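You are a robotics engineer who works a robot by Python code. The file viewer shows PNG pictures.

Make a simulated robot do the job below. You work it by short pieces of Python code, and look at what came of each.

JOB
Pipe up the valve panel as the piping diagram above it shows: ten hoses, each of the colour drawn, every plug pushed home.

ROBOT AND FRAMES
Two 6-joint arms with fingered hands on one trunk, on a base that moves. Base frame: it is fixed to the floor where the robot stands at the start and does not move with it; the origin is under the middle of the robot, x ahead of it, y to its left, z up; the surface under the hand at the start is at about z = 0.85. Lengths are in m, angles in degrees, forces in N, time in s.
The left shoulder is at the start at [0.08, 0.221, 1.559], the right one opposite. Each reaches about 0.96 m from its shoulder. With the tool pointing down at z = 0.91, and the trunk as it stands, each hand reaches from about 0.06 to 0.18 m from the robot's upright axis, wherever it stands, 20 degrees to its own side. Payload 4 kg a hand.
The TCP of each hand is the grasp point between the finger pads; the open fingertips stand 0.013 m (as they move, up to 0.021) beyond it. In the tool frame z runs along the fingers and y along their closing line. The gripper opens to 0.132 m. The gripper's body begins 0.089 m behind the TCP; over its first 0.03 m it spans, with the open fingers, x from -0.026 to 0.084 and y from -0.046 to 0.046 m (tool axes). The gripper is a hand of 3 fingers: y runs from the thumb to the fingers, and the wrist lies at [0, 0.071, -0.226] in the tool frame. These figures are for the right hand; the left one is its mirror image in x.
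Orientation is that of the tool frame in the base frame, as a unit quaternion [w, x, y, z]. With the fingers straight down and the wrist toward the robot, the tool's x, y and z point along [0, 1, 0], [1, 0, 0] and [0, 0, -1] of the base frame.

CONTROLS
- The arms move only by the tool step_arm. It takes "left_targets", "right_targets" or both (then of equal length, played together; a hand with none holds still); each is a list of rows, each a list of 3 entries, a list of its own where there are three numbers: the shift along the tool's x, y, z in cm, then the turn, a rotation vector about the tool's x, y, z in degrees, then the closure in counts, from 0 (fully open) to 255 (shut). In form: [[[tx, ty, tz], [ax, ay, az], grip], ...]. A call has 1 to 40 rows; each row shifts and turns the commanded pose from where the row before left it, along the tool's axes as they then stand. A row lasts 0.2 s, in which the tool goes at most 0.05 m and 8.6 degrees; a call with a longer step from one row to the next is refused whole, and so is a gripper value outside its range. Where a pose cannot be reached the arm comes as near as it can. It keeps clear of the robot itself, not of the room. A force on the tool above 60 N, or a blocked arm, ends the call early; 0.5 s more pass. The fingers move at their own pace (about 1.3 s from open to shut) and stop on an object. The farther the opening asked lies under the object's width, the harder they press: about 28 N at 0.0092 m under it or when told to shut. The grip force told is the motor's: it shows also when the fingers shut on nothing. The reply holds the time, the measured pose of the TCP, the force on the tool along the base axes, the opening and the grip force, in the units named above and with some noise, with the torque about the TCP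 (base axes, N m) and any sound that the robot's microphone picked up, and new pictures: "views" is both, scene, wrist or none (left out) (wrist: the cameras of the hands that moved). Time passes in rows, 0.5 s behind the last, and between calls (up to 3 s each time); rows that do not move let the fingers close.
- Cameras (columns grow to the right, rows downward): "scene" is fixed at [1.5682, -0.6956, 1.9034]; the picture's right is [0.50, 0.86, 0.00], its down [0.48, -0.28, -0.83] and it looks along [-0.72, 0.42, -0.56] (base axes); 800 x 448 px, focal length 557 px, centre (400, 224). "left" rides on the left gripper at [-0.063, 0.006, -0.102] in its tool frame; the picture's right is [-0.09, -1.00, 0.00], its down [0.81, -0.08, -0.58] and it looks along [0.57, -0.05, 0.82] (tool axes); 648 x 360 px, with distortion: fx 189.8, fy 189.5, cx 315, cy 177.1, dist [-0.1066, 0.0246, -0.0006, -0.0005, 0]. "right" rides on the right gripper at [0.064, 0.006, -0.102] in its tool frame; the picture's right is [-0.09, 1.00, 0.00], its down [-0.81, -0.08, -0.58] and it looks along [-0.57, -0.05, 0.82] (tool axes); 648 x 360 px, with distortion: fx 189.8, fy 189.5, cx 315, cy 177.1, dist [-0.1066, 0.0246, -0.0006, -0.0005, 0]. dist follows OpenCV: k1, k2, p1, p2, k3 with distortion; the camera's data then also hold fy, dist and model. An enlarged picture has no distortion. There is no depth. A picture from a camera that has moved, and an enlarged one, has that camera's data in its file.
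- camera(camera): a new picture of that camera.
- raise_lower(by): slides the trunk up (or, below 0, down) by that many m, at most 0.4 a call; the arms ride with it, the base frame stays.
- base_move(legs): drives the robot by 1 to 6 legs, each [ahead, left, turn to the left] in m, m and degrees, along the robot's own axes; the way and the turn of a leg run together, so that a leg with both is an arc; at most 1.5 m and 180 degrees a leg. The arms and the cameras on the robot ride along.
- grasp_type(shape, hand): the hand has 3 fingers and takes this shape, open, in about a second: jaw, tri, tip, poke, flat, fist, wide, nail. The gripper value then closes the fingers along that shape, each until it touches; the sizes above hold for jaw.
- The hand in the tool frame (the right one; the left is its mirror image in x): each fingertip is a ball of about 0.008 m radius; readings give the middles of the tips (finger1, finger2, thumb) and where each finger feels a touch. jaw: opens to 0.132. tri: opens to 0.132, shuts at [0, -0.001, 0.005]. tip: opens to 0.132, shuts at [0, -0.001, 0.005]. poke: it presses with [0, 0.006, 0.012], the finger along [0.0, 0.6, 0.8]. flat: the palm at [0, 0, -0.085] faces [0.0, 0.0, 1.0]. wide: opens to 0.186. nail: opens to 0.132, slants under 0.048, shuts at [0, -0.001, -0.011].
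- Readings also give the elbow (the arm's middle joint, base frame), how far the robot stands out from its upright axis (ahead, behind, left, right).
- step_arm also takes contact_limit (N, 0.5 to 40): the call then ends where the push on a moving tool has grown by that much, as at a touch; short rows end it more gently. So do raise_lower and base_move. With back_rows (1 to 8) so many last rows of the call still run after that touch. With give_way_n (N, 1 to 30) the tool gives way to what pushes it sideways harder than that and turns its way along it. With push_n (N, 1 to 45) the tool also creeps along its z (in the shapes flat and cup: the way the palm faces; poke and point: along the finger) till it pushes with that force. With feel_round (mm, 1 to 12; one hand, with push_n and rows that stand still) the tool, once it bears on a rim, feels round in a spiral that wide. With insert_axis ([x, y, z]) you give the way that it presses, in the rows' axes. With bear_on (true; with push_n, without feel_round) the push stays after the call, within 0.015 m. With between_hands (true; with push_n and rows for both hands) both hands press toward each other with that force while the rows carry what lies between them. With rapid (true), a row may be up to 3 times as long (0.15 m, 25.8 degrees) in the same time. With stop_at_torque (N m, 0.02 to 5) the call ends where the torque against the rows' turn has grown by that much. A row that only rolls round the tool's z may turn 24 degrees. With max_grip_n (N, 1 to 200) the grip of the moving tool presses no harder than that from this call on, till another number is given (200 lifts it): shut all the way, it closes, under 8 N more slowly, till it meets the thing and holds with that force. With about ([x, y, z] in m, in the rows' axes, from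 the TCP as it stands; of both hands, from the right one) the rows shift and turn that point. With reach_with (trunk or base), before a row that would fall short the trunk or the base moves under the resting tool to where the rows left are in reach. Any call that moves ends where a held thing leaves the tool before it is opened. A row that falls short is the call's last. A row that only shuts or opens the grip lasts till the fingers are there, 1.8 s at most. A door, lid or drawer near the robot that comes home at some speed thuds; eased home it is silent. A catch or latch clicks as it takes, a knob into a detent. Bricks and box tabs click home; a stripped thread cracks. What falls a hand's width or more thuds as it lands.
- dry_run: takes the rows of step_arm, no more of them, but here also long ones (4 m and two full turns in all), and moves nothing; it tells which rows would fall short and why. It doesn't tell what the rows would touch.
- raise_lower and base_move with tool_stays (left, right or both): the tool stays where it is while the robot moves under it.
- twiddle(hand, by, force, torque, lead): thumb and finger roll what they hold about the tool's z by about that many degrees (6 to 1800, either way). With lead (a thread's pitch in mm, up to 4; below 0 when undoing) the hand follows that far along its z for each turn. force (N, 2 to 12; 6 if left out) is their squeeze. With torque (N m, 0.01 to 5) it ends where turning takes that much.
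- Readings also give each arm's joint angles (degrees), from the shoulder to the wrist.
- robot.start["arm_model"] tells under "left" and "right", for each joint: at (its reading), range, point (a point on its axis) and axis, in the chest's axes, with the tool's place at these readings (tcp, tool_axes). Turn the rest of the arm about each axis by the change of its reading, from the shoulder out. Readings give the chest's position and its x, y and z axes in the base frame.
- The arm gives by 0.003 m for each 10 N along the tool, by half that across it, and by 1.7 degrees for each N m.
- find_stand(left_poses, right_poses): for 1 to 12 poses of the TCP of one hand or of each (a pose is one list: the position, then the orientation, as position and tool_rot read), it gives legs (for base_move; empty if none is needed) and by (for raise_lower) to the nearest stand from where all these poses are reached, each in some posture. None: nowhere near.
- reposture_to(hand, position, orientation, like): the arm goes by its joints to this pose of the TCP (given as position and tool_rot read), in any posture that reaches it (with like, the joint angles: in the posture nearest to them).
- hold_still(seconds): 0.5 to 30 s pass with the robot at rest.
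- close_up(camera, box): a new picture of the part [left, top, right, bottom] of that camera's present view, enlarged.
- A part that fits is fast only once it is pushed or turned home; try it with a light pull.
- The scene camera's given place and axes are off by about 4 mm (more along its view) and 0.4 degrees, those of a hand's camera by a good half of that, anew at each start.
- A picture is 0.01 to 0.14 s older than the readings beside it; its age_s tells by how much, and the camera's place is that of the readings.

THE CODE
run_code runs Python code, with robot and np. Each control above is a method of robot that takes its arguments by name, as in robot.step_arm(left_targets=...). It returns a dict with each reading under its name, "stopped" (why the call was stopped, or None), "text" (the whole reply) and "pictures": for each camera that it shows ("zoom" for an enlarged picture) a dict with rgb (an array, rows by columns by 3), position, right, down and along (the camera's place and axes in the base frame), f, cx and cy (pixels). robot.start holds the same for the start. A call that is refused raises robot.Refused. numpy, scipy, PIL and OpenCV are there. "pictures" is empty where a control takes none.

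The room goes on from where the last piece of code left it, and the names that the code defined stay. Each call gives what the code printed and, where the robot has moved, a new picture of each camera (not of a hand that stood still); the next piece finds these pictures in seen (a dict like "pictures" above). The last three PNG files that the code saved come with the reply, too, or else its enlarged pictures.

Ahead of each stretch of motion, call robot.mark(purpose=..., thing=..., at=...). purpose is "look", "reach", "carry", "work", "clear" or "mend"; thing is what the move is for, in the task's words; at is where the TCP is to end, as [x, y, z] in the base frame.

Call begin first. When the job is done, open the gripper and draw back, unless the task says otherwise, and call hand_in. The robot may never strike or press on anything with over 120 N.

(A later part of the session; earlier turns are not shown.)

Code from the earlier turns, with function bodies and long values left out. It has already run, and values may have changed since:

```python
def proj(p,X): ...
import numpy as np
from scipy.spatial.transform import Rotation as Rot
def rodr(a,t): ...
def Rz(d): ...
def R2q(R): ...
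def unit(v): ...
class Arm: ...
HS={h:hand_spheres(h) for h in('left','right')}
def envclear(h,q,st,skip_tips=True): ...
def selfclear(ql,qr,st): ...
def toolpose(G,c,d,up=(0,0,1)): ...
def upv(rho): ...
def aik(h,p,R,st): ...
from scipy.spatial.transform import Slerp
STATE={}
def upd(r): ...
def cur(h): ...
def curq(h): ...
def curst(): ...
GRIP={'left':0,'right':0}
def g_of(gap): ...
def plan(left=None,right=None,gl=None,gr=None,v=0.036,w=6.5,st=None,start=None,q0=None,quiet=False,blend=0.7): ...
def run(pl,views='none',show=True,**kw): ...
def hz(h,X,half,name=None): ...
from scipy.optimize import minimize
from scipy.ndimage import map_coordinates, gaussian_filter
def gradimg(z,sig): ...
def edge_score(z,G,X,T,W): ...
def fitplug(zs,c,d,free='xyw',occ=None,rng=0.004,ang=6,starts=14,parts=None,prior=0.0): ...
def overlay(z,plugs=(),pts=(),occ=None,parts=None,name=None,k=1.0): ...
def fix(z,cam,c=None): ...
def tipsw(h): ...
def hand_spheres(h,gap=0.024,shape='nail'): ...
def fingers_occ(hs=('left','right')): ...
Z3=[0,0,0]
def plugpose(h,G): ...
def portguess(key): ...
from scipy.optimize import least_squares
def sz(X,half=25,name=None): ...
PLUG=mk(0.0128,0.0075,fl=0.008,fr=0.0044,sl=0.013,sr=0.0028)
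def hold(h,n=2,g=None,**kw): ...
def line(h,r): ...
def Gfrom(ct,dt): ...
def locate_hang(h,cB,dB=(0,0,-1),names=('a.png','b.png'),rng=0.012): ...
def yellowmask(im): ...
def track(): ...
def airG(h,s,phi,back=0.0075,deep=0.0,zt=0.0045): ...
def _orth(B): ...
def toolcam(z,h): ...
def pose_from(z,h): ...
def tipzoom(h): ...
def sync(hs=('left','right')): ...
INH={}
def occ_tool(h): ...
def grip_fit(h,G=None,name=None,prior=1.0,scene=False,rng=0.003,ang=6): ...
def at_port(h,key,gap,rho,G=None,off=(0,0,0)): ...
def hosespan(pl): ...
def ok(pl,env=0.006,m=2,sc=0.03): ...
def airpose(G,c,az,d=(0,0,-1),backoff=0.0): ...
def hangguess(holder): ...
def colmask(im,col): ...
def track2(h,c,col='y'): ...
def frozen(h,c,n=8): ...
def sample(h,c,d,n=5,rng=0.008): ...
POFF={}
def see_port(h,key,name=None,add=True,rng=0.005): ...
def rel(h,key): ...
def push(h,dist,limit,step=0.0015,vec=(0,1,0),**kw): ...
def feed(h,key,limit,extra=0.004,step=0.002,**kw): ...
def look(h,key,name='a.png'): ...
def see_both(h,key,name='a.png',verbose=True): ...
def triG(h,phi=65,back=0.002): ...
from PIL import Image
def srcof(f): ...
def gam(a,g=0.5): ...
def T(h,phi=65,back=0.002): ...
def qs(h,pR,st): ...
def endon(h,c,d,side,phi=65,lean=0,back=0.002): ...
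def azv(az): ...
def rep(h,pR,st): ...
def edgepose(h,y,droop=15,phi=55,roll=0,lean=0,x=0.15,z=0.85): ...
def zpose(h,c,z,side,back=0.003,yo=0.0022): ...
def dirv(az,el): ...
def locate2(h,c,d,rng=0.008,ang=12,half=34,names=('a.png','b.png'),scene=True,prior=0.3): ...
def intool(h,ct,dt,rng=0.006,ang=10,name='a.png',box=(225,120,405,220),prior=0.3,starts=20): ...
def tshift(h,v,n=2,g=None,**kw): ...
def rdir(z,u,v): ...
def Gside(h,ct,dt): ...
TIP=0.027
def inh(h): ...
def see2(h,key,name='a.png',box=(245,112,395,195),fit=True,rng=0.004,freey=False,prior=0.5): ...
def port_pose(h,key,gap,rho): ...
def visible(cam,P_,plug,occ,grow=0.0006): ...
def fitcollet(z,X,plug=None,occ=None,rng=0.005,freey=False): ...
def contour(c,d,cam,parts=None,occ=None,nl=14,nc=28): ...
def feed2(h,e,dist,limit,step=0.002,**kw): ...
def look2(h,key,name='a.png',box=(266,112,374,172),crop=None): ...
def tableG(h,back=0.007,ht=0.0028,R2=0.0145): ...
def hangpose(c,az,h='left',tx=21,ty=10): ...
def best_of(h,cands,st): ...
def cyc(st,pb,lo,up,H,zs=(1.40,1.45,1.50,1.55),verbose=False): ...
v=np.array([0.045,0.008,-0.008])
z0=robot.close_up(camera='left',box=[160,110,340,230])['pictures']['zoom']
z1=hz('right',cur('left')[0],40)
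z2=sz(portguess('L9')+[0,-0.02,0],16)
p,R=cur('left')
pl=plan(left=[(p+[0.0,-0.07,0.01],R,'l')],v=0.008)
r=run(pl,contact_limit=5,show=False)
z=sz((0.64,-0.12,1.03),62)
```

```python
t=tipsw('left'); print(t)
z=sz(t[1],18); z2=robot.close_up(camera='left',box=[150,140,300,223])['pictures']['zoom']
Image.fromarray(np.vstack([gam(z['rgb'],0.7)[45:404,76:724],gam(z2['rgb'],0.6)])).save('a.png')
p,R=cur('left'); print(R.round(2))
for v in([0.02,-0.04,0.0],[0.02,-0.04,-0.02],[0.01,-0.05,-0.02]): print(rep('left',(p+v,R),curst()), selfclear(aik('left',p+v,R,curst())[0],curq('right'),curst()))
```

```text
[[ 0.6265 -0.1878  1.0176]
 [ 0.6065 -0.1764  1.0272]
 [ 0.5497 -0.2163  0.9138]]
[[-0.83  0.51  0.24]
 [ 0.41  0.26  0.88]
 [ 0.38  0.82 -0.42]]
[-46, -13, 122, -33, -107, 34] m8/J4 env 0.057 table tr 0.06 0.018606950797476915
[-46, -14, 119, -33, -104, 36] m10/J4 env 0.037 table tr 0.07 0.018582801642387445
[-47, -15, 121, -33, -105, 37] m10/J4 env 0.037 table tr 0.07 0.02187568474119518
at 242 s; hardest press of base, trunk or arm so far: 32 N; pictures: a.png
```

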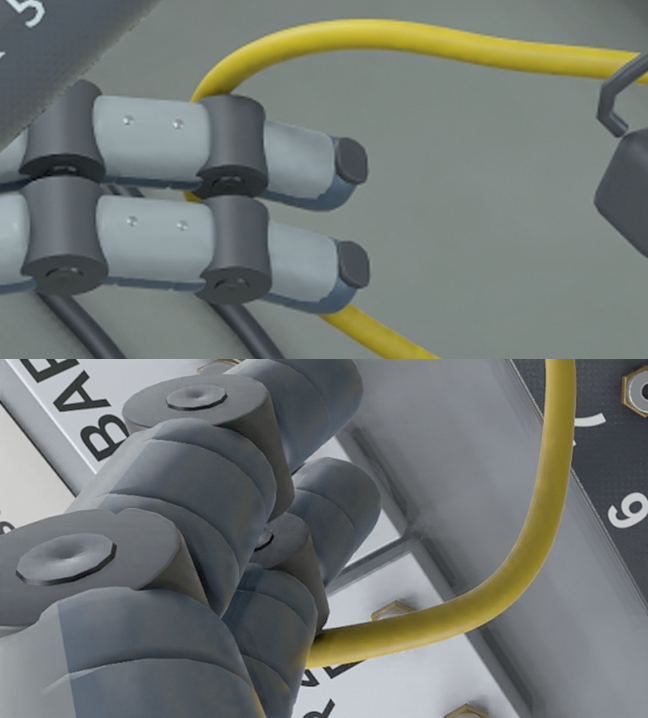

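```python
zs=fix(sz((0.64,-0.12,1.0),55),'scene'); zl=fix(robot.close_up(camera='left',box=[90,40,400,240])['pictures']['zoom'],'left')
def ymask(z):
    a=z['rgb'].astype(float); return gaussian_filter(np.clip((np.minimum(a[...,0],a[...,1]*1.25)-a[...,2]*1.5-10)/30,0,1),0.8)
def carve(zs,masks,lo,hi,st=0.003):
    g=np.stack(np.meshgrid(*[np.arange(a,b,st) for a,b in zip(lo,hi)],indexing='ij'),-1).reshape(-1,3)
    for z,m in zip(zs,masks):
        U=proj(z,g); g=g[(map_coordinates(m,[U[:,1],U[:,0]],order=1)>0.6)&((g-z['position'])@z['along']>0.01)]
    return g
g=carve([zs,zl],[ymask(zs),ymask(zl)],(0.5,-0.3,0.85),(0.76,0,1.15))
for x0 in np.arange(0.5,0.74,0.02):
    for up_ in(0,1):
        s=g[(g[:,0]>=x0)&(g[:,0]<x0+0.02)&((g[:,2]>0.97)==up_)]
        if len(s): print(round(x0,2),len(s),s.mean(0).round(3),s.std(0).round(3))
Image.fromarray(zl['rgb']).save('a.png')
```

```text
0.56 210 [ 0.57  -0.114  1.007] [0.005 0.032 0.016]
0.58 1 [ 0.587 -0.018  0.967] [0. 0. 0.]
0.58 86 [ 0.585 -0.086  0.998] [0.003 0.07  0.03 ]
0.6 27 [ 0.61  -0.164  0.978] [0.005 0.005 0.003]
0.62 22 [ 0.633 -0.144  0.965] [0.004 0.004 0.002]
0.62 37 [ 0.629 -0.166  1.034] [0.006 0.011 0.052]
0.64 37 [ 0.649 -0.13   0.957] [0.006 0.006 0.004]
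0.64 34 [ 0.65  -0.169  1.084] [0.006 0.011 0.005]
0.66 60 [ 0.672 -0.116  0.95 ] [0.004 0.007 0.006]
0.66 24 [ 0.668 -0.144  1.086] [0.004 0.039 0.027]
0.68 210 [ 0.692 -0.055  0.932] [0.006 0.036 0.009]
0.68 21 [ 0.686 -0.131  1.085] [0.006 0.008 0.002]
0.7 228 [ 0.705 -0.022  0.932] [0.004 0.013 0.006]
0.7 10 [ 0.703 -0.107  1.082] [0.002 0.004 0.002]
0.72 1 [ 0.728 -0.045  1.093] [0. 0. 0.]
at 242 s; hardest press of base, trunk or arm so far: 32 N; pictures: a.png
```

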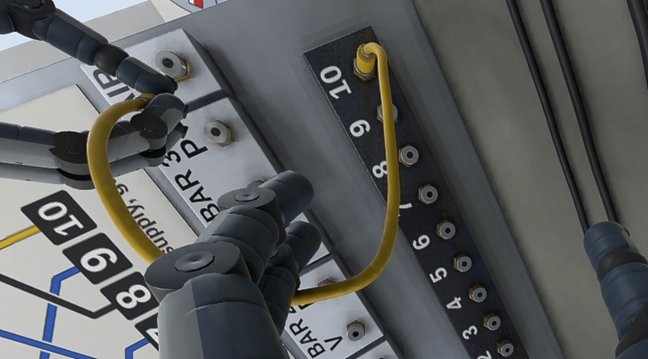

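```python
p,R=cur('left'); R2=Rz(-8)@Rot.from_rotvec(np.radians(6)*unit([0.82,-0.38,0])).as_matrix()@R
tg2=(p+[-0.01,-0.058,0.005],R2,'l'); print(rep('left',tg2,curst()),R2[:,2])
pl=plan(left=[tg2],v=0.008); ok(pl,sc=0.02)
r=run(pl,contact_limit=5,show=False); line('left',r); sync()
z=sz((0.64,-0.14,1.0),62); Image.fromarray(gam(z['rgb'],0.7)).save('a.png')
```

```text
[-48, -24, 129, -36, -96, 34] m18/J2 env 0.054 table tr 0.08 [ 0.3778  0.8677 -0.3231]
left 10 rows {'margin': (12.9, 0, 'J4'), 'env': (0.054, 9, 17, 'table'), 'trunk': 0.06, 'jump': 2} end [-48. -24. 129. -36. -96.  34.]
arm-arm (0.051, 0)
left t 245.1 F [0.1, 0.5, 0.4] M [0.02, 0.01, -0.02] gap 0.1151 grip 0.1 tips [[-0.0123, 0.0651, 0.0052], [0.0115, 0.065, 0.0044], [0.0, -0.0665, 0.0055]] touch None  []
at 245 s; hardest press of base, trunk or arm so far: 32 N; pictures: scene, left, a.png
```

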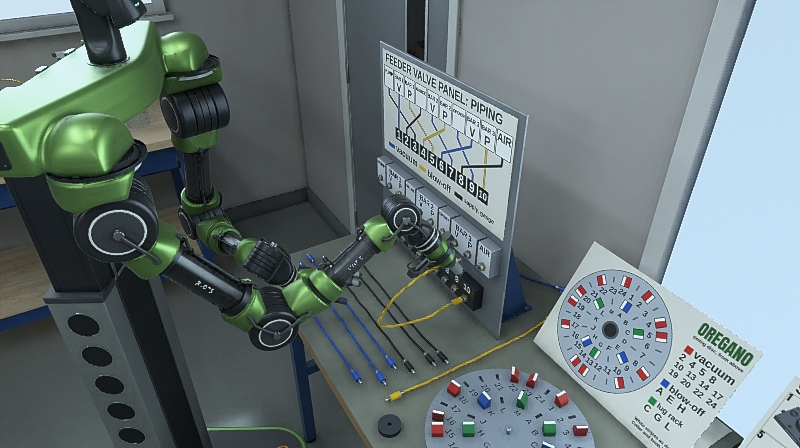

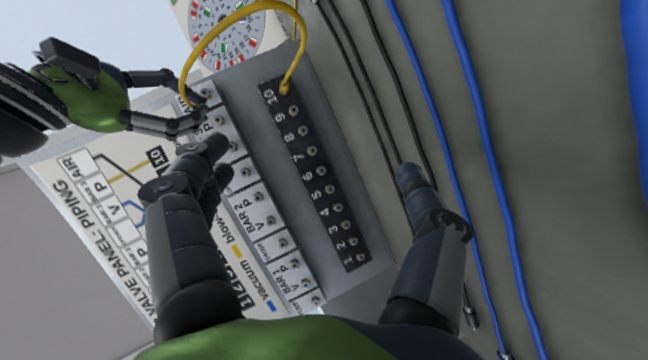

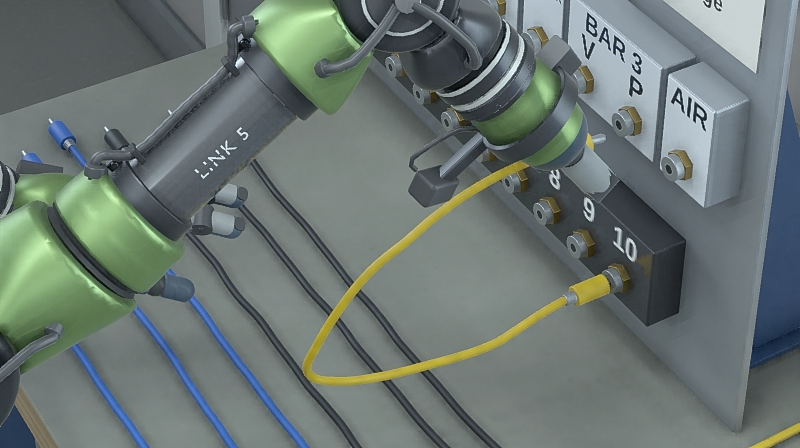

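```python
def shifted(z,o):
    t=dict(z); t['position']=z['position']-o; return t
def see3(h,key,scene=True,names=('a.png','b.png'),box=(245,140,395,223),prior=0.5,rng=0.002,ang=5,G=Gfrom):
    zraw=robot.close_up(camera=h,box=list(box))['pictures']['zoom']; X=portguess(key)
    zs=fix(sz(X+[0,-0.015,0],15),'scene') if scene else None
    p,R=pose_from(zraw,h); STATE[h+'_position']=p.tolist(); STATE[h+'_tool_rot']=R2q(R).tolist()
    z=fix(zraw,h); occ=fingers_occ((h,)); c,d,F=plugpose(h,INH[h])
    c1,d1,s1=fitplug([z],c,d,'xyzwp',occ=occ,rng=rng,ang=ang,prior=prior)
    o,s2,pts=fitcollet(z,X,(c1,d1),occ,rng=0.005); print('hand: plug',(R.T@(c1-p)*1e3).round(1),(R.T@d1).round(3),round(s1,2),'port',(o*1e3).round(1),round(s2,2),'hole-tip',((X+o-c1-TIP*d1)*1e3).round(1))
    overlay(z,[(c1,d1)],[pts],occ=occ,name=names[0])
    if scene:
        os_,s3,pts2=fitcollet(zs,X,None,None,rng=0.005); print('scene port',(os_*1e3).round(1),round(s3,2))
        overlay(shifted(zs,os_-o),[(c1,d1)],[pts2+o-os_],name=names[1])
    return dict(z=z,zs=zs,c=c1,d=d1,o=o,os=os_ if scene else None,p=p,R=R)
M=see3('right','U8')
```

```text
hand: plug [-10.4   1.8   6.5] [-0.8   -0.282  0.53 ] 0.88 port [0.3 0.  3.3] 0.32 hole-tip [-10.6  15.5  -3.7]
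scene port [ 0.2  0.  -0.2] 0.45
at 245 s; hardest press of base, trunk or arm so far: 32 N; pictures: a.png, b.png
```

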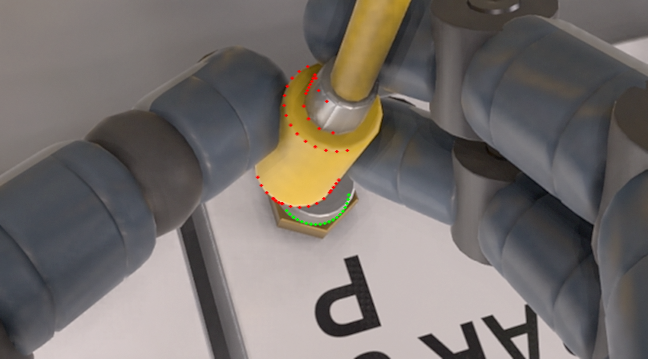

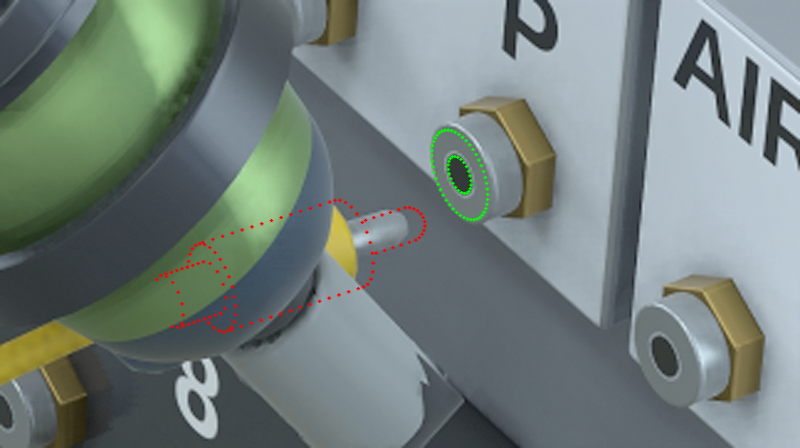

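```python
PG=dict(r=0.0084,dc=0.0065,rh=0.0115,dh=0.0125,rot=0.0)
def portedges(X,cam,g=None):
    g=g or PG; cam=np.array(cam); e=cam-X; P_=[];T_=[];W_=[]
    t=np.linspace(0,2*np.pi,48,endpoint=False); N=np.c_[np.cos(t),0*t,np.sin(t)]; Tn=np.c_[-np.sin(t),0*t,np.cos(t)]; Y=np.array([0,1.,0])
    P_+=[X+N*g['r']+0.0003*Y,X+N[::2]*0.0033,X+N*g['r']+g['dc']*Y]; T_+=[Tn,Tn[::2],Tn]; W_+=[np.ones(48),np.ones(24)*1.5,(N@e>0.01)*0.7]
    a=np.radians(g['rot']+60*np.arange(7)); V=np.c_[np.cos(a),0*a,np.sin(a)]*g['rh']; s=np.linspace(0.1,0.9,7)[:,None]
    for i in range(6):
        E=V[i]+(V[i+1]-V[i])*s; tt=np.tile(unit(V[i+1]-V[i]),(7,1)); n=unit(V[i]+V[i+1])
        P_+=[X+E+g['dc']*Y,X+E+g['dh']*Y]; T_+=[tt,tt]; W_+=[np.ones(7),np.ones(7)*(n@e>0.012)]
    P_=np.vstack(P_);T_=np.vstack(T_);W_=np.concatenate(W_)
    V_=cam-P_; V_/=np.linalg.norm(V_,axis=1)[:,None]; Q=P_[:,None]+V_[:,None]*np.arange(0.0008,0.03,0.0005)[None,:,None]-X
    W_=W_*~((Q[...,1]>0.0004)&(Q[...,1]<g['dc'])&(np.hypot(Q[...,0],Q[...,2])<g['r']-0.0003)).any(1)
    return P_,T_,W_
zs=M['zs']; Gs=gradimg(zs,1.3); zL=fix(hz('left',portguess('L7'),30),'left'); GLs=gradimg(zL,1.0)
def cost(v):
    g=dict(r=v[0]*1e-3,dc=v[1]*1e-3,rh=v[2]*1e-3,dh=v[3]*1e-3,rot=v[4]*5); s=0
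    for k in('U8','U9'):
        P_,T_,W_=portedges(portguess(k)+np.array([v[5],0,v[6]])*1e-3,zs['position'],g); s-=edge_score(zs,Gs,P_,T_,W_)
    return s
bs=min((minimize(cost,[8.3,dc,rh,dc+6,rot,0.2,-0.2],method='Nelder-Mead',options=dict(xatol=.03,fatol=.05,initial_simplex=np.array([8.3,dc,rh,dc+6,rot,0.2,-0.2])+np.vstack([np.zeros(7),np.eye(7)*0.7]))) for dc in(6.5,8) for rh in(11,) for rot in(0,3,6,9)),key=lambda r_:r_.fun)
print(bs.x.round(2),bs.fun); v=bs.x; PG=dict(r=v[0]*1e-3,dc=v[1]*1e-3,rh=v[2]*1e-3,dh=v[3]*1e-3,rot=v[4]*5)
pts=[]
for k in('U8','U9'):
    P_,T_,W_=portedges(portguess(k)+np.array([v[5],0,v[6]])*1e-3,zs['position']); pts.append(P_[W_>0])
im=overlay(zs,pts=pts); Image.fromarray(im[60:440,400:800]).resize((1000,950),Image.LANCZOS).save('a.png')
```

```text
[ 8.65  6.3  10.98 12.29  6.09  0.36 -0.16] -250.62140528289896
at 245 s; hardest press of base, trunk or arm so far: 32 N; pictures: a.png
```

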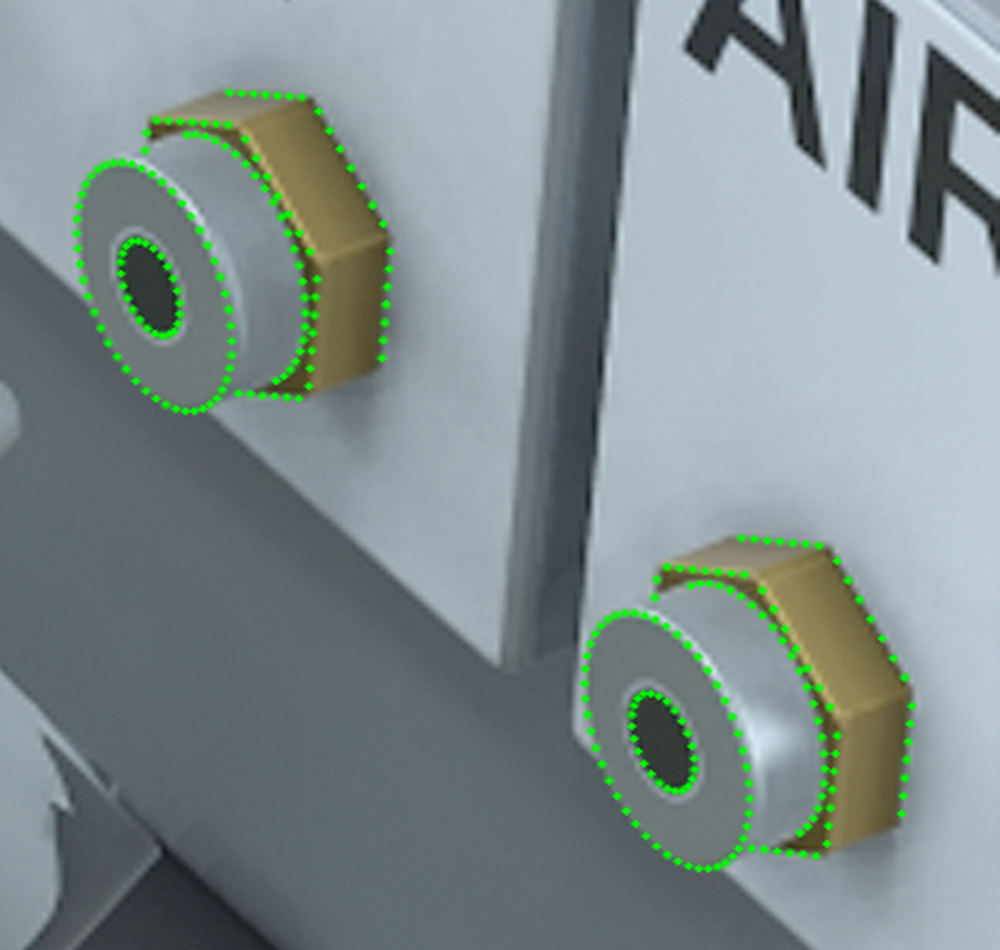

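```python
PG=dict(r=0.00855,dc=0.0063,rh=0.011,dh=0.0123,rot=30.0)
def fitcollet(z,X,plug=None,occ=None,rng=0.005,freey=False):
    cam=z['position']; P_,T_,W0=portedges(X,cam); best=None; W_=W0*visible(cam,P_,plug,occ,0.001)
    for mm in(0.45,0.2):
        G=gradimg(z,max(0.8,mm*1e-3*z['f']/np.linalg.norm(X-cam)))
        def cost(v): return -edge_score(z,G,P_+np.array([v[0],v[2] if len(v)>2 else 0,v[1]])*1e-3,T_,W_)
        if best is None:
            rr=np.arange(-rng,rng+1e-9,5e-4)*1e3; cs=sorted(([a,b] for a in rr for b in rr),key=cost)[:12]
            def c2(v):
                w=W0*visible(cam,P_+np.array([v[0],0,v[1]])*1e-3,plug,occ,0.001); return -edge_score(z,G,P_+np.array([v[0],0,v[1]])*1e-3,T_,w)/(w.sum()+20)
            best=np.array(min(cs,key=c2)+([0] if freey else []),float)
        W_=W0*visible(cam,P_+np.array([best[0],0,best[1]])*1e-3,plug,occ,0.001)
        r_=minimize(cost,best,method='Nelder-Mead',options=dict(xatol=.02,fatol=.01,initial_simplex=np.vstack([best,best+np.eye(len(best))*0.4]))); best=r_.x
    o=np.array([best[0],best[2] if freey else 0,best[1]])*1e-3
    return o,-r_.fun/max(W_.sum(),1),(P_+o)[W_>0]
def joint(h,key,M,names=('a.png','b.png'),G=Gfrom):
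    X=portguess(key); occ=fingers_occ((h,)); z,zs=M['z'],M['zs']
    o,s2,pts=fitcollet(z,X,(M['c'],M['d']),occ,rng=0.004); os_,s3,pts2=fitcollet(zs,X,None,None,rng=0.003); zs2=shifted(zs,os_-o)
    C,rr=occ; p,R=M['p'],M['R']; S_=HS[h][-8:]; occ2=(np.vstack([C,S_[:,:3]@R.T+p]),np.r_[rr,S_[:,3]*0+0.001])
    c,d,s1=fitplug([z,zs2],M['c'],M['d'],'xyzwp',occ=occ,rng=0.003,ang=5,prior=0.3,starts=24); INH[h]=G(R.T@(c-p),R.T@d); POFF[key]=o
    e=X+o-c-TIP*d; print('joint: plug',(R.T@(c-p)*1e3).round(1),(R.T@d).round(3),round(s1,2),'port',(o*1e3).round(1),round(s2,2),(os_*1e3).round(1),'hole-tip',(e*1e3).round(1),'dir',np.degrees(d[[0,2]]).round(1))
    overlay(z,[(c,d)],[pts],occ=occ,name=names[0]); overlay(zs2,[(c,d)],[pts2+o-os_],name=names[1]); return e,d
e,d=joint('right','U8',M)
```

```text
joint: plug [-6.9  2.4  1.6] [-0.78  -0.28   0.559] 0.49 port [-1.6  0.   0.6] 0.77 [ 0.3  0.  -0.1] hole-tip [-13.4  21.2  -7.3] dir [ 3.  -2.2]
at 245 s; hardest press of base, trunk or arm so far: 32 N; pictures: a.png, b.png
```

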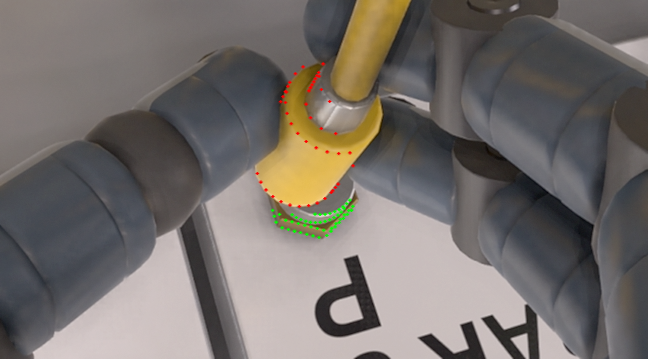

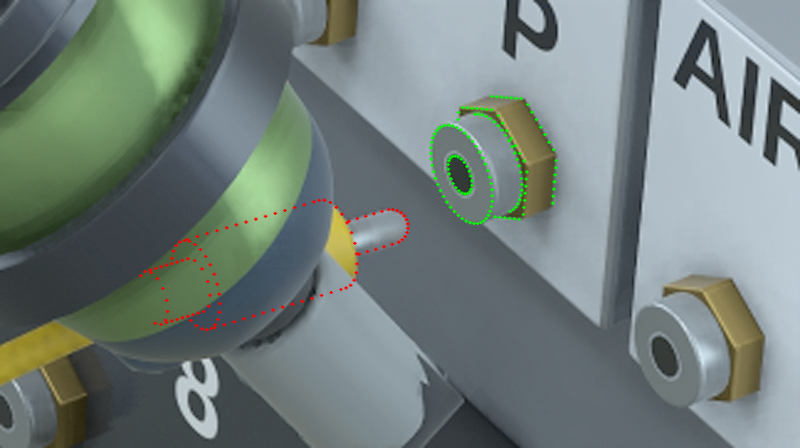

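```python
def campose(h,keys,half=22,verbose=True,rot=0.0015):
    P=robot.camera(camera=h)['pictures'][h]; obs=[]; zs=[]; occ=fingers_occ((h,))
    todo=list(keys)
    while todo:
        X=portguess(todo[0]); z=fix(hz(h,X,half),h); done=[todo[0]]
        for k in todo:
            Xk=portguess(k); u,v=proj(z,Xk)
            if 30<u<618 and 30<v<330:
                done.append(k); o,s_,pts=fitcollet(z,Xk,None,occ,rng=0.006)
                if s_>0.55 and len(pts)>60: obs.append((k,z,proj(z,Xk+o),o,s_))
        todo=[k for k in todo if k not in done]
    def res(v):
        r=[]
        for k,z,uv,o,s_ in obs:
            X=portguess(k); X=X+v[:3]*1e-3+np.cross(v[3:]*1e-3,X-z['position']); D=np.linalg.norm(X-z['position'])
            r+=list((proj(z,X)-uv)*((X-z['position'])@z['along'])/z['f']/0.0003)
        return np.r_[r,v[:3]/8,v[3:]*1e-3/rot]
    s=least_squares(res,np.zeros(6),loss='soft_l1'); sd=np.sqrt(np.diag(np.linalg.inv(s.jac.T@s.jac)))
    if verbose:
        print([(k,(o*1e3).round(1)[[0,2]].tolist(),round(s_,2)) for k,z,uv,o,s_ in obs]); print(h,'panel shift mm',s.x[:3].round(1),'rot mrad',s.x[3:].round(1),'sd',sd[:3].round(1),'rms',np.sqrt((s.fun[:-6]**2).mean()).round(2))
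    return s.x
v=campose('right',['L8','L7','L6','L5','L4','U5','U4','U3','U2'])
v=campose('left',['L8','L7','L6','L5','L4','L3','L2','U9','U5','U4','U3','U2'],half=40)
```

```text
[('L8', [-0.9, 1.8], np.float64(0.78)), ('L6', [-0.7, 1.4], np.float64(0.76)), ('L5', [-0.8, 1.2], np.float64(0.73)), ('L4', [-1.1, 0.9], np.float64(0.76)), ('U5', [-0.4, 0.6], np.float64(0.79)), ('U4', [-0.7, 0.7], np.float64(0.73)), ('U3', [-0.8, 0.6], np.float64(0.71)), ('U2', [-1.1, 0.4], np.float64(0.73))]
right panel shift mm [-1.2  1.1  0.6] rot mrad [-0.2 -0.2  2.3] sd [0.4 0.6 0.5] rms 0.41
[('L8', [-3.0, 0.7], np.float64(0.87)), ('L7', [-2.8, 0.6], np.float64(0.91)), ('L6', [-2.5, 0.6], np.float64(0.91)), ('L5', [-2.3, 0.6], np.float64(0.9)), ('L4', [-2.2, 0.4], np.float64(0.88)), ('L3', [-2.0, 0.3], np.float64(0.87)), ('U4', [-2.1, -0.6], np.float64(0.77)), ('L2', [-2.1, 0.2], np.float64(0.87)), ('U3', [-2.1, -0.5], np.float64(0.74)), ('U9', [-3.8, -0.4], np.float64(0.67)), ('U5', [-2.5, -0.6], np.float64(0.76)), ('U2', [-2.0, -0.6], np.float64(0.69))]
left panel shift mm [-2.4  2.   0.2] rot mrad [-0.2 -1.   1. ] sd [0.6 0.3 0.6] rms 0.53
at 245 s; hardest press of base, trunk or arm so far: 32 N; pictures: 555_zoom.png, 557_zoom.png, 559_zoom.png
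```

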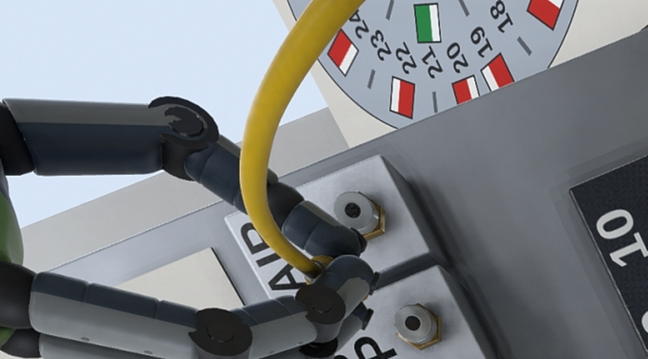

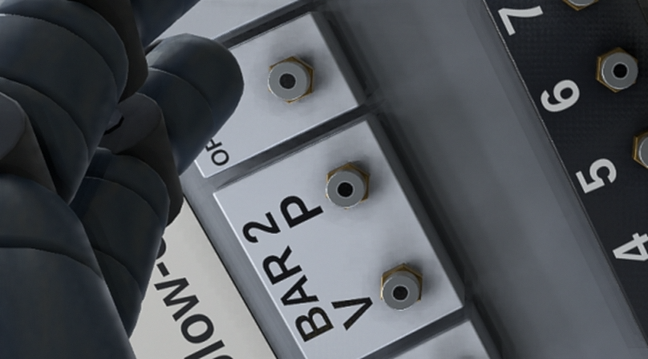

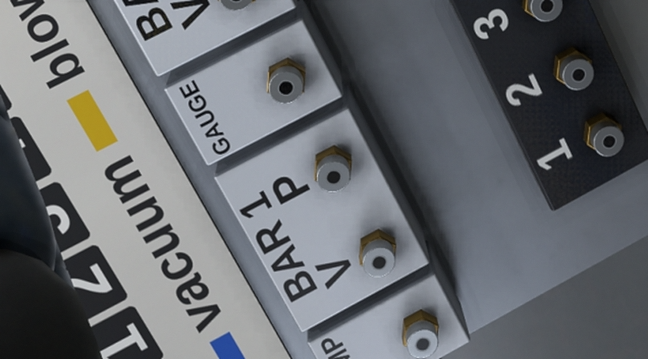

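```python
DY=[0.0015]
def joint(h,key,M,names=('a.png','b.png'),G=Gfrom,scene=True):
    X=portguess(key); Xh=X+[0,DY[0],0]; occ=fingers_occ((h,)); z,zs=M['z'],M['zs']; p,R=M['p'],M['R']
    o,s2,pts=fitcollet(z,Xh,(M['c'],M['d']),occ,rng=0.004); o=o+[0,DY[0],0]
    os_,s3,pts2=fitcollet(zs,X,(M['c'],M['d']),None,rng=0.002); zs2=shifted(zs,os_-o)
    c,d,s1=fitplug([z,zs2],M['c'],M['d'],'xyzwp',occ=occ,rng=0.003,ang=5,prior=0.3,starts=24); INH[h]=G(R.T@(c-p),R.T@d); POFF[key]=o
    e=X+o-c-TIP*d; print('joint: plug',(R.T@(c-p)*1e3).round(1),(R.T@d).round(3),round(s1,2),'port',(o*1e3).round(1),round(s2,2),(os_*1e3).round(1),'hole-tip',(e*1e3).round(1),'dir',np.degrees(d[[0,2]]).round(1))
    overlay(z,[(c,d)],[pts],occ=occ,name=names[0]); overlay(zs2,[(c,d)],[pts2+o-os_],name=names[1]); return e,d
e,d=joint('right','U8',M); STATE['right_position']=M['p'].tolist(); STATE['right_tool_rot']=R2q(M['R']).tolist()
tg=port_pose('right','U8',0.007,-25)
pl=plan(right=[(tg[0],tg[1],'l')],v=0.012,w=3); ok(pl,env=0.003,sc=0.02)
robot.mark(purpose='work',thing='yellow hose plug into BAR 3 P',at=port_pose('right','U8',-0.014,-25)[0].tolist())
r=run(pl,show=False); line('right',r)
M=see3('right','U8'); e,d=joint('right','U8',M)
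```

```text
joint: plug [-7.7  2.2  2.8] [-0.788 -0.28   0.548] 0.49 port [-1.9  1.5  0.3] 0.77 [ 0.3  0.  -0.1] hole-tip [-13.6  21.4  -7.5] dir [ 3.2 -1.4]
right 4 rows {'margin': (29.1, 0, 'J4'), 'env': (0.035, 3, 0, 'U8'), 'trunk': 0.206, 'jump': 2} end [-26.  29.  93. -17. -82. -96.]
arm-arm (0.066, 2)
right t 246.5 F [0.3, 0.3, 0.1] M [0.01, -0.02, -0.01] gap 0.0094 grip 10.1 tips [[0.0118, 0.0093, 0.0043], [-0.012, 0.0131, 0.005], [0.0006, -0.0101, 0.0019]] touch [[0.0068, 0.0084, 0.0011], [-0.0097, 0.008, 0.005], [-0.0013, -0.004, 0.0028]]  []
hand: plug [-8.7  2.   4.1] [-0.79  -0.285  0.542] 0.86 port [-1.1  0.   0.7] 0.79 hole-tip [0.7 5.9 0.6]
scene port [ 0.3  0.  -0.1] 0.8
joint: plug [-9.   1.9  4.8] [-0.785 -0.286  0.549] 0.43 port [-1.3  1.5  0.4] 0.79 [ 0.3  0.  -0.1] hole-tip [0.7 6.7 1. ] dir [ 0.6 -0.4]
at 247 s; hardest press of base, trunk or arm so far: 32 N; pictures: scene, right, a.png, b.png
```

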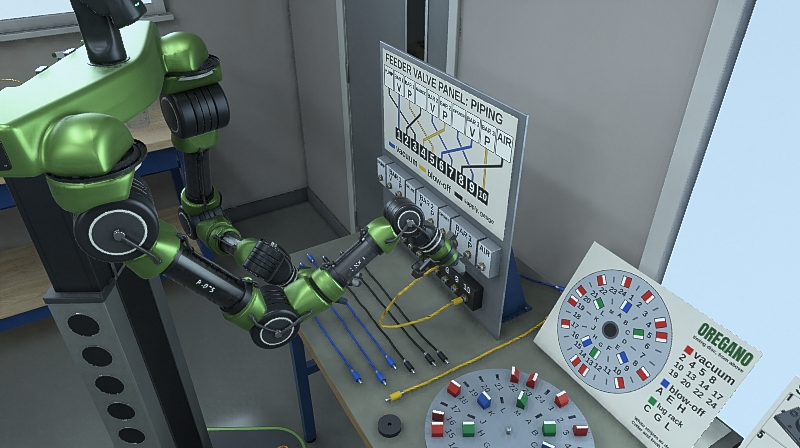

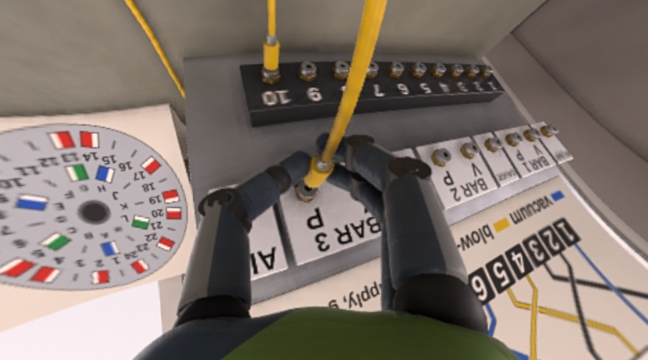

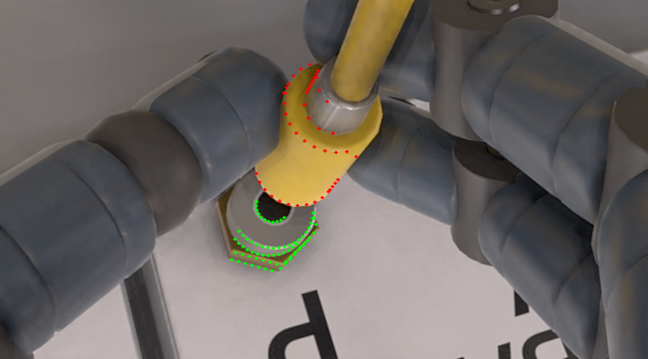

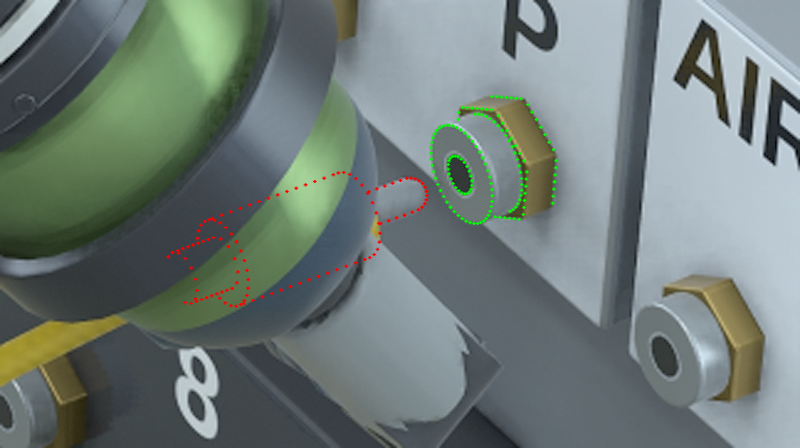

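```python
def heard(r): return [l for l in r['text'].split('\n') if 'heard' in l]
p0=cur('right')[0]
r=feed2('right',np.array([0.0007,0,0.0008]),0.017,4.0); sync(('right',)); dy=(cur('right')[0]-p0)*1e3; print('moved',dy)
z=sz(portguess('U8')+[0,-0.015,0],15,'b.png'); zr=robot.close_up(camera='right',box=[245,140,395,223])['pictures']['zoom']; Image.fromarray(gam(zr['rgb'],0.7)).save('a.png')
```

```text
right t 249.1 F [0.1, 0.9, -0.5] M [-0.01, -0.06, 0.01] gap 0.0094 grip 9.9 tips [[0.0118, 0.0093, 0.0043], [-0.012, 0.0149, 0.0049], [0.0006, -0.0101, 0.0019]] touch [[0.0057, 0.0079, 0.0008], [-0.0102, 0.0081, 0.0051], [-0.0013, -0.0038, 0.0032]] stopped in row 10 (right hand): the force on the tool changed by as mu []
moved [ 0.5036 13.4605  1.2403]
at 249 s; hardest press of base, trunk or arm so far: 32 N; pictures: scene, right, b.png, a.png
```

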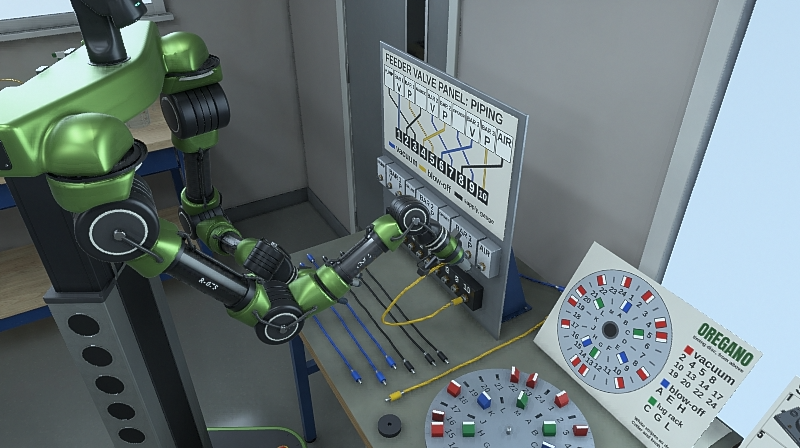

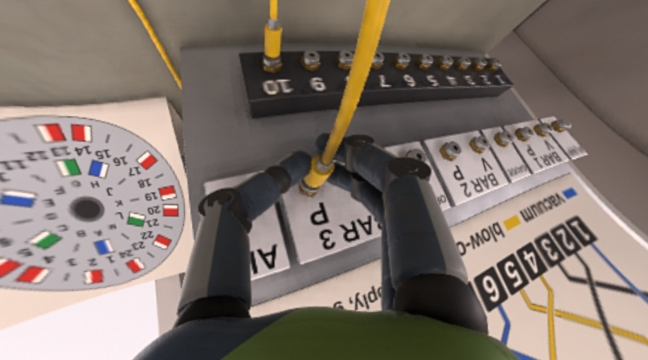

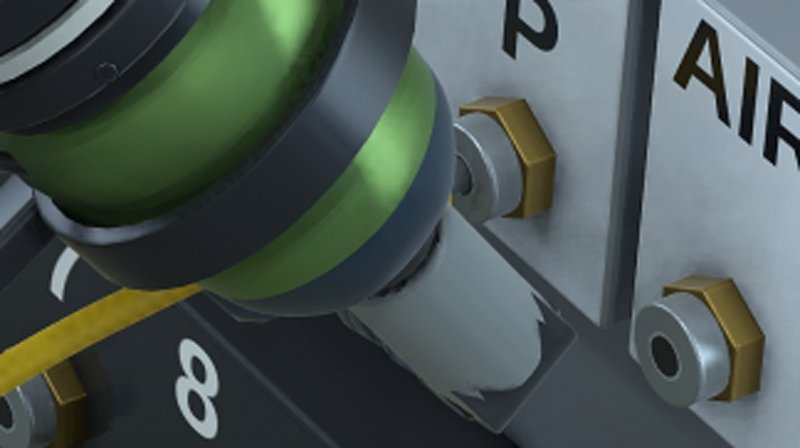

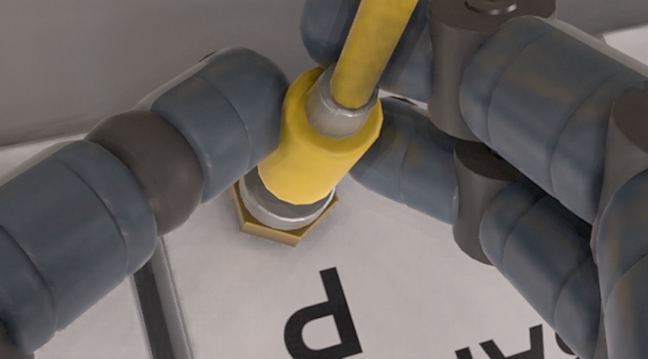

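```python
def home(h,dist=0.016,limit=20,step=0.002):
    p,R=cur(h); n=int(np.ceil(dist/step)); GRIP[h]=255
    rows=[[Z3,Z3,255]]+[[(R.T@np.array([0,dist/n,0])*100).round(4).tolist(),Z3,255]]*n
    r=upd(robot.step_arm(**{h+'_targets':rows},contact_limit=limit,max_grip_n=200)); line(h,r); sync((h,)); print('moved',((cur(h)[0]-p)*1e3).round(1),heard(r)); return r
r=home('right')
z=sz(portguess('U8')+[0,-0.015,0],15,'b.png'); zr=robot.close_up(camera='right',box=[245,140,395,223])['pictures']['zoom']; Image.fromarray(gam(zr['rgb'],0.7)).save('a.png')
```

```text
right t 251.6 F [2.7, -9.0, 1.4] M [0.15, 0.02, -0.02] gap 0.0108 grip 28.0 tips [[0.0122, 0.0061, 0.0019], [-0.0125, 0.0154, 0.0052], [0.0004, -0.0061, -0.0003]] touch [[0.0081, 0.0091, -0.0046], [-0.0098, 0.0114, 0.0044], [-0.0017, -0.001, -0.0003]] stopped in row 9 (right hand): the force on the tool changed by as muc []
moved [ 1.1  3.7 -2. ] []
at 252 s; hardest press of base, trunk or arm so far: 32 N; pictures: scene, right, b.png, a.png
```

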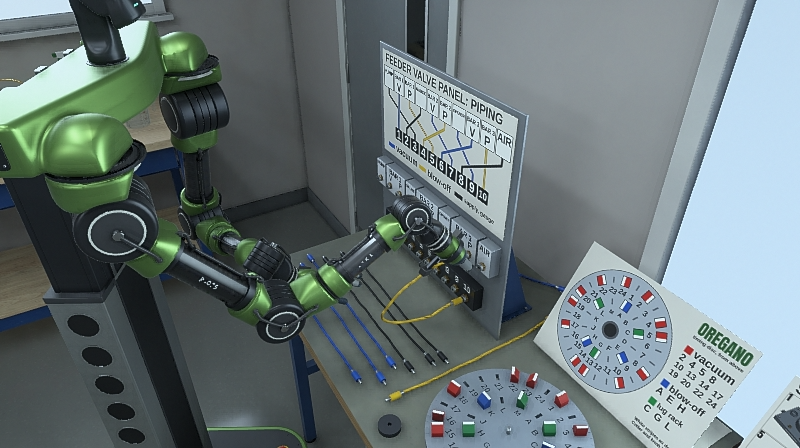

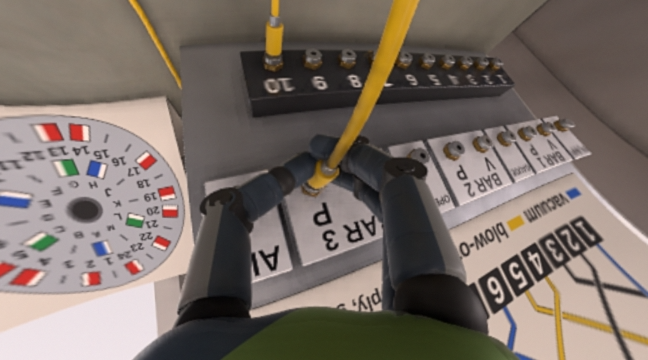

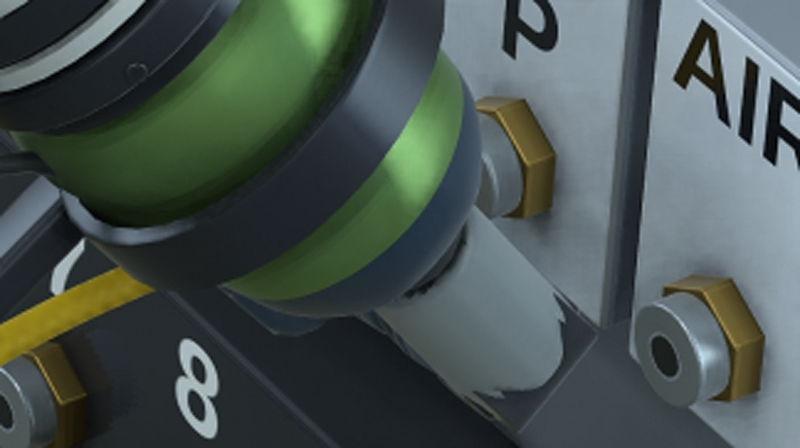

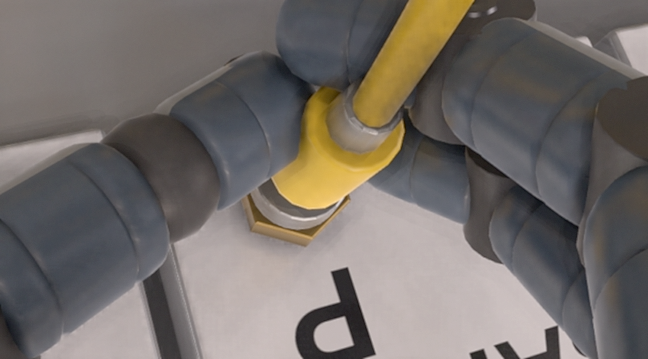

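```python
def seated(h,key,name='a.png',box=(255,140,385,212),d0=None):
    """plug with its stem in the port: fit depth and tilt about the mouth"""
    zraw=robot.close_up(camera=h,box=list(box))['pictures']['zoom']; p,R=pose_from(zraw,h); STATE[h+'_position']=p.tolist(); STATE[h+'_tool_rot']=R2q(R).tolist()
    z=fix(zraw,h); occ=fingers_occ((h,)); Xh=portguess(key)+[0,DY[0],0]; c0=Xh-[0,0.018,0]
    o,s2,pts=fitcollet(z,Xh,(c0,np.array([0,1.,0])),occ,rng=0.004); X=Xh+o
    def pose(v): d=unit([np.tan(v[0]/20),1,np.tan(v[1]/20)]); return X+np.array([v[3],0,v[4]])*1e-3-(0.013+v[2]*1e-3)*d,d
    best=[np.array([a,b,g,0,0.]) for a in(-4,-2,0,2,4) for b in(-4,-2,0,2,4) for g in(0,2,4,6,8,10)]
    for mm,keep in((0.5,6),(0.2,1)):
        G=gradimg(z,max(0.8,mm*1e-3*z['f']/np.linalg.norm(X-z['position']))); cb,db=pose(best[0] if mm<0.3 else [0,0,3,0,0]); X_,T_,W_=contour(cb,db,z['position'],PLUG,occ); W_=W_*((X_-cb)@db<0.0135)
        def cost(v):
            cc,dd=pose(v); ax=np.cross(db,dd); M_=np.eye(3) if np.linalg.norm(ax)<1e-9 else rodr(unit(ax),np.arcsin(np.linalg.norm(ax)))
            return -edge_score(z,G,(X_-cb)@M_.T+cc,T_@M_.T,W_)+(v[3]**2+v[4]**2)/0.4**2
        best=sorted(best,key=cost)[:8]; rs=sorted((minimize(cost,v,method='Nelder-Mead',options=dict(xatol=.03,fatol=.02,initial_simplex=np.vstack([v,v+np.eye(5)*mm*1.5]))) for v in best),key=lambda r_:r_.fun); best=[r_.x for r_ in rs[:keep]]
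    c,d=pose(best[0]); print('port',(o*1e3).round(1),round(s2,2),'| gap mm',round(best[0][2],1),'tilt deg x,z',np.degrees(d[[0,2]]).round(1),'mouth',best[0][3:].round(1),'score',round(-rs[0].fun/W_.sum(),2),'in tool',(R.T@(c-p)*1e3).round(1))
    if name: overlay(z,[(c,d)],[pts],occ=occ,name=name)
    return best[0][2]*1e-3,d,c
g_,d,c=seated('right','U8')
```

```text
port [-2.3  0.  -0.5] 0.84 | gap mm 3.4 tilt deg x,z [ 8.6 -7.3] mouth [-0.  0.] score 0.99 in tool [-11.4   6.1   4.5]
at 252 s; hardest press of base, trunk or arm so far: 32 N; pictures: a.png
```

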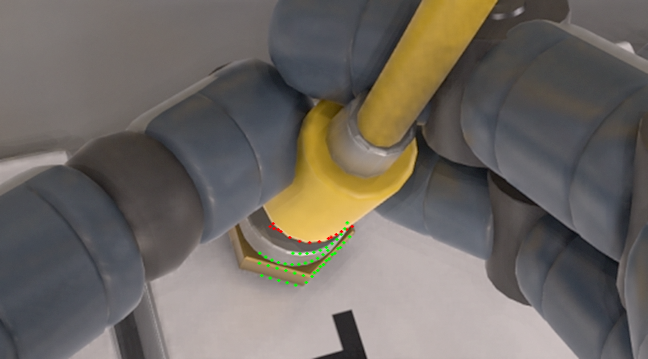

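```python
p,R=cur('right')
r=tshift('right',R.T@np.array([0.004,-0.002,-0.003]),2); r=hold('right',2); line('right',r)
g_,d,c=seated('right','U8','b.png')
r=home('right',0.012,19)
g_,d,c=seated('right','U8')
```

```text
right t 252.7 F [-1.49, -3.48, 2.73] M [0.13, -0.01, 0.03] gap 0.0107 grip 28.1 tips [[0.0122, 0.0061, 0.0019], [-0.0119, 0.0161, 0.0055], [0.0004, -0.0061, -0.0003]] touch [[0.0078, 0.0104, -0.0046], [-0.0098, 0.0115, 0.0052], [-0.0017, -0.0007, -0.0003]]  []
port [-1.4  0.  -0. ] 0.83 | gap mm 2.0 tilt deg x,z [ 7.5 -4.7] mouth [-0. -0.] score 0.99 in tool [-12.8   6.6   6.4]
right t 254.7 F [-2.3, -17.4, -0.3] M [0.24, -0.01, 0.11] gap 0.0111 grip 28.2 tips [[0.0122, 0.0061, 0.0019], [-0.0125, 0.0165, 0.0053], [0.0004, -0.0047, -0.0012]] touch [[0.0083, 0.0101, -0.006], [-0.0103, 0.0117, 0.0043], [-0.002, 0.0012, -0.0016]]  ['heard: snap']
moved [ 0.2  7.3 -2.2] ['heard: snap']
port [-1.9  0.  -0.1] 0.82 | gap mm -2.0 tilt deg x,z [-15.9 -13.2] mouth [ 0.2 -0. ] score 0.67 in tool [-12.4   4.    0.6]
at 255 s; hardest press of base, trunk or arm so far: 32 N; pictures: scene, right, b.png, a.png
```

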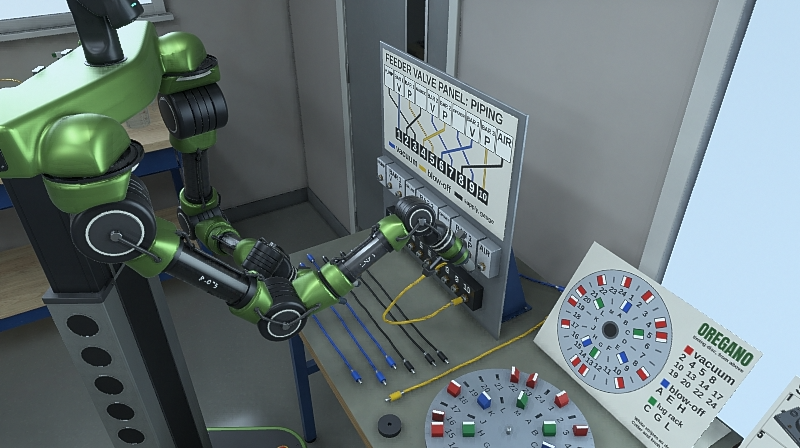

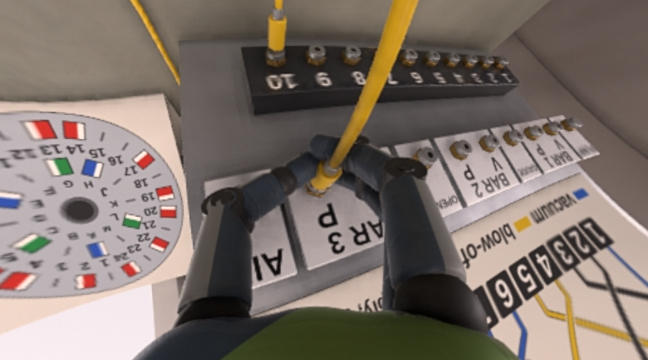

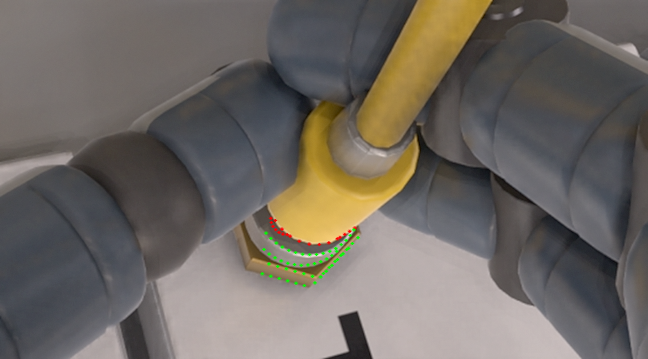

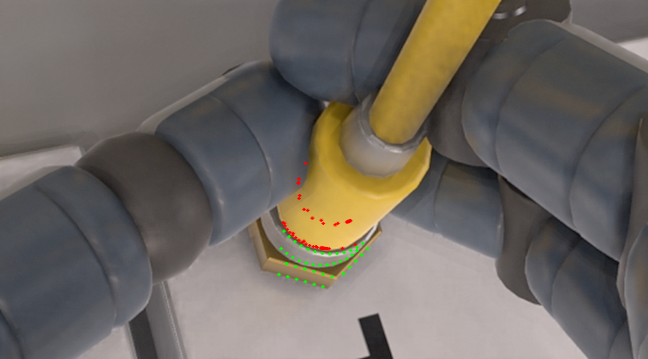

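```python
def pinchG(h,pitch,back,sep=0.026,ym=0.002,zm=0.004,dz=0.003):
    """two-point pinch, thumb and the finger away from the camera; nose away from the camera; back: plug centre ahead of the pinch"""
    sg=1 if h=='right' else -1; u=unit([-0.012*sg,np.sqrt(sep**2-0.012**2-dz**2),dz]); m=np.array([-0.006*sg,ym,zm])
    e=np.array([-sg,0,0.]); e=unit(e-u*(e@u)); n=np.cross(u,e); n*=np.sign(n[2]); a=np.radians(pitch); d=e*np.cos(a)+n*np.sin(a)
    return Gfrom(m+back*d,d)
GF=pinchG('right',25,0.0215,sep=0.023,ym=0.003,zm=0.0035); print(GF[0][0])
HS['right']=hand_spheres('right',0.03,'jaw'); st=curst()
def LP(rho,gap=0.005): return toolpose(GF,portguess('L9')+[-0.0018,0.0015-0.013-gap,0],(0,1,0),upv(rho))
for rho in(-35,-45,-55,-65): print(rho,rep('right',LP(rho),st),'|',rep('right',LP(rho,0),st))
p,R=cur('right'); t1=LP(-50); 
pl=plan(right=[(p-0.04*R[:,2]+[0.01,0,0],R,'l'),(np.array([0.80,-0.075,1.06]),Slerp([0,1],Rot.from_matrix([R,t1[1]]))(0.6).as_matrix(),'l'),(t1[0]-0.06*t1[1][:,2],t1[1],'l'),(t1[0]-0.02*t1[1][:,2],t1[1],'l')],v=0.025)
```

```text
[-0.7732 -0.5319  0.3454]
-35 [-20, 29, 70, 0, -61, -115] m53/J4 env 0.032 L9 tr 0.22 | [-20, 30, 68, 0, -61, -115] m54/J4 env 0.029 L9 tr 0.22
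-45 [-17, 31, 65, 12, -60, -117] m54/J5 env 0.032 L9 tr 0.23 | [-17, 31, 64, 12, -59, -117] m54/J5 env 0.029 L9 tr 0.23
-55 [-14, 32, 59, 23, -59, -121] m51/J5 env 0.031 L9 tr 0.24 | [-14, 33, 57, 23, -58, -121] m51/J5 env 0.027 L9 tr 0.25
-65 [-12, 34, 51, 35, -57, -125] m46/J5 env 0.030 L9 tr 0.26 | [-12, 36, 49, 35, -56, -126] m46/J5 env 0.026 L9 tr 0.26
right 13 rows {'margin': (31.4, 2, 'J4'), 'env': (0.011, 0, 15, 'U9'), 'trunk': 0.226, 'jump': 7} end [ -14.   31.   66.   18.  -62. -120.]
arm-arm (0.069, 0)
at 255 s; hardest press of base, trunk or arm so far: 32 N; pictures: none, as the robot has not moved
```

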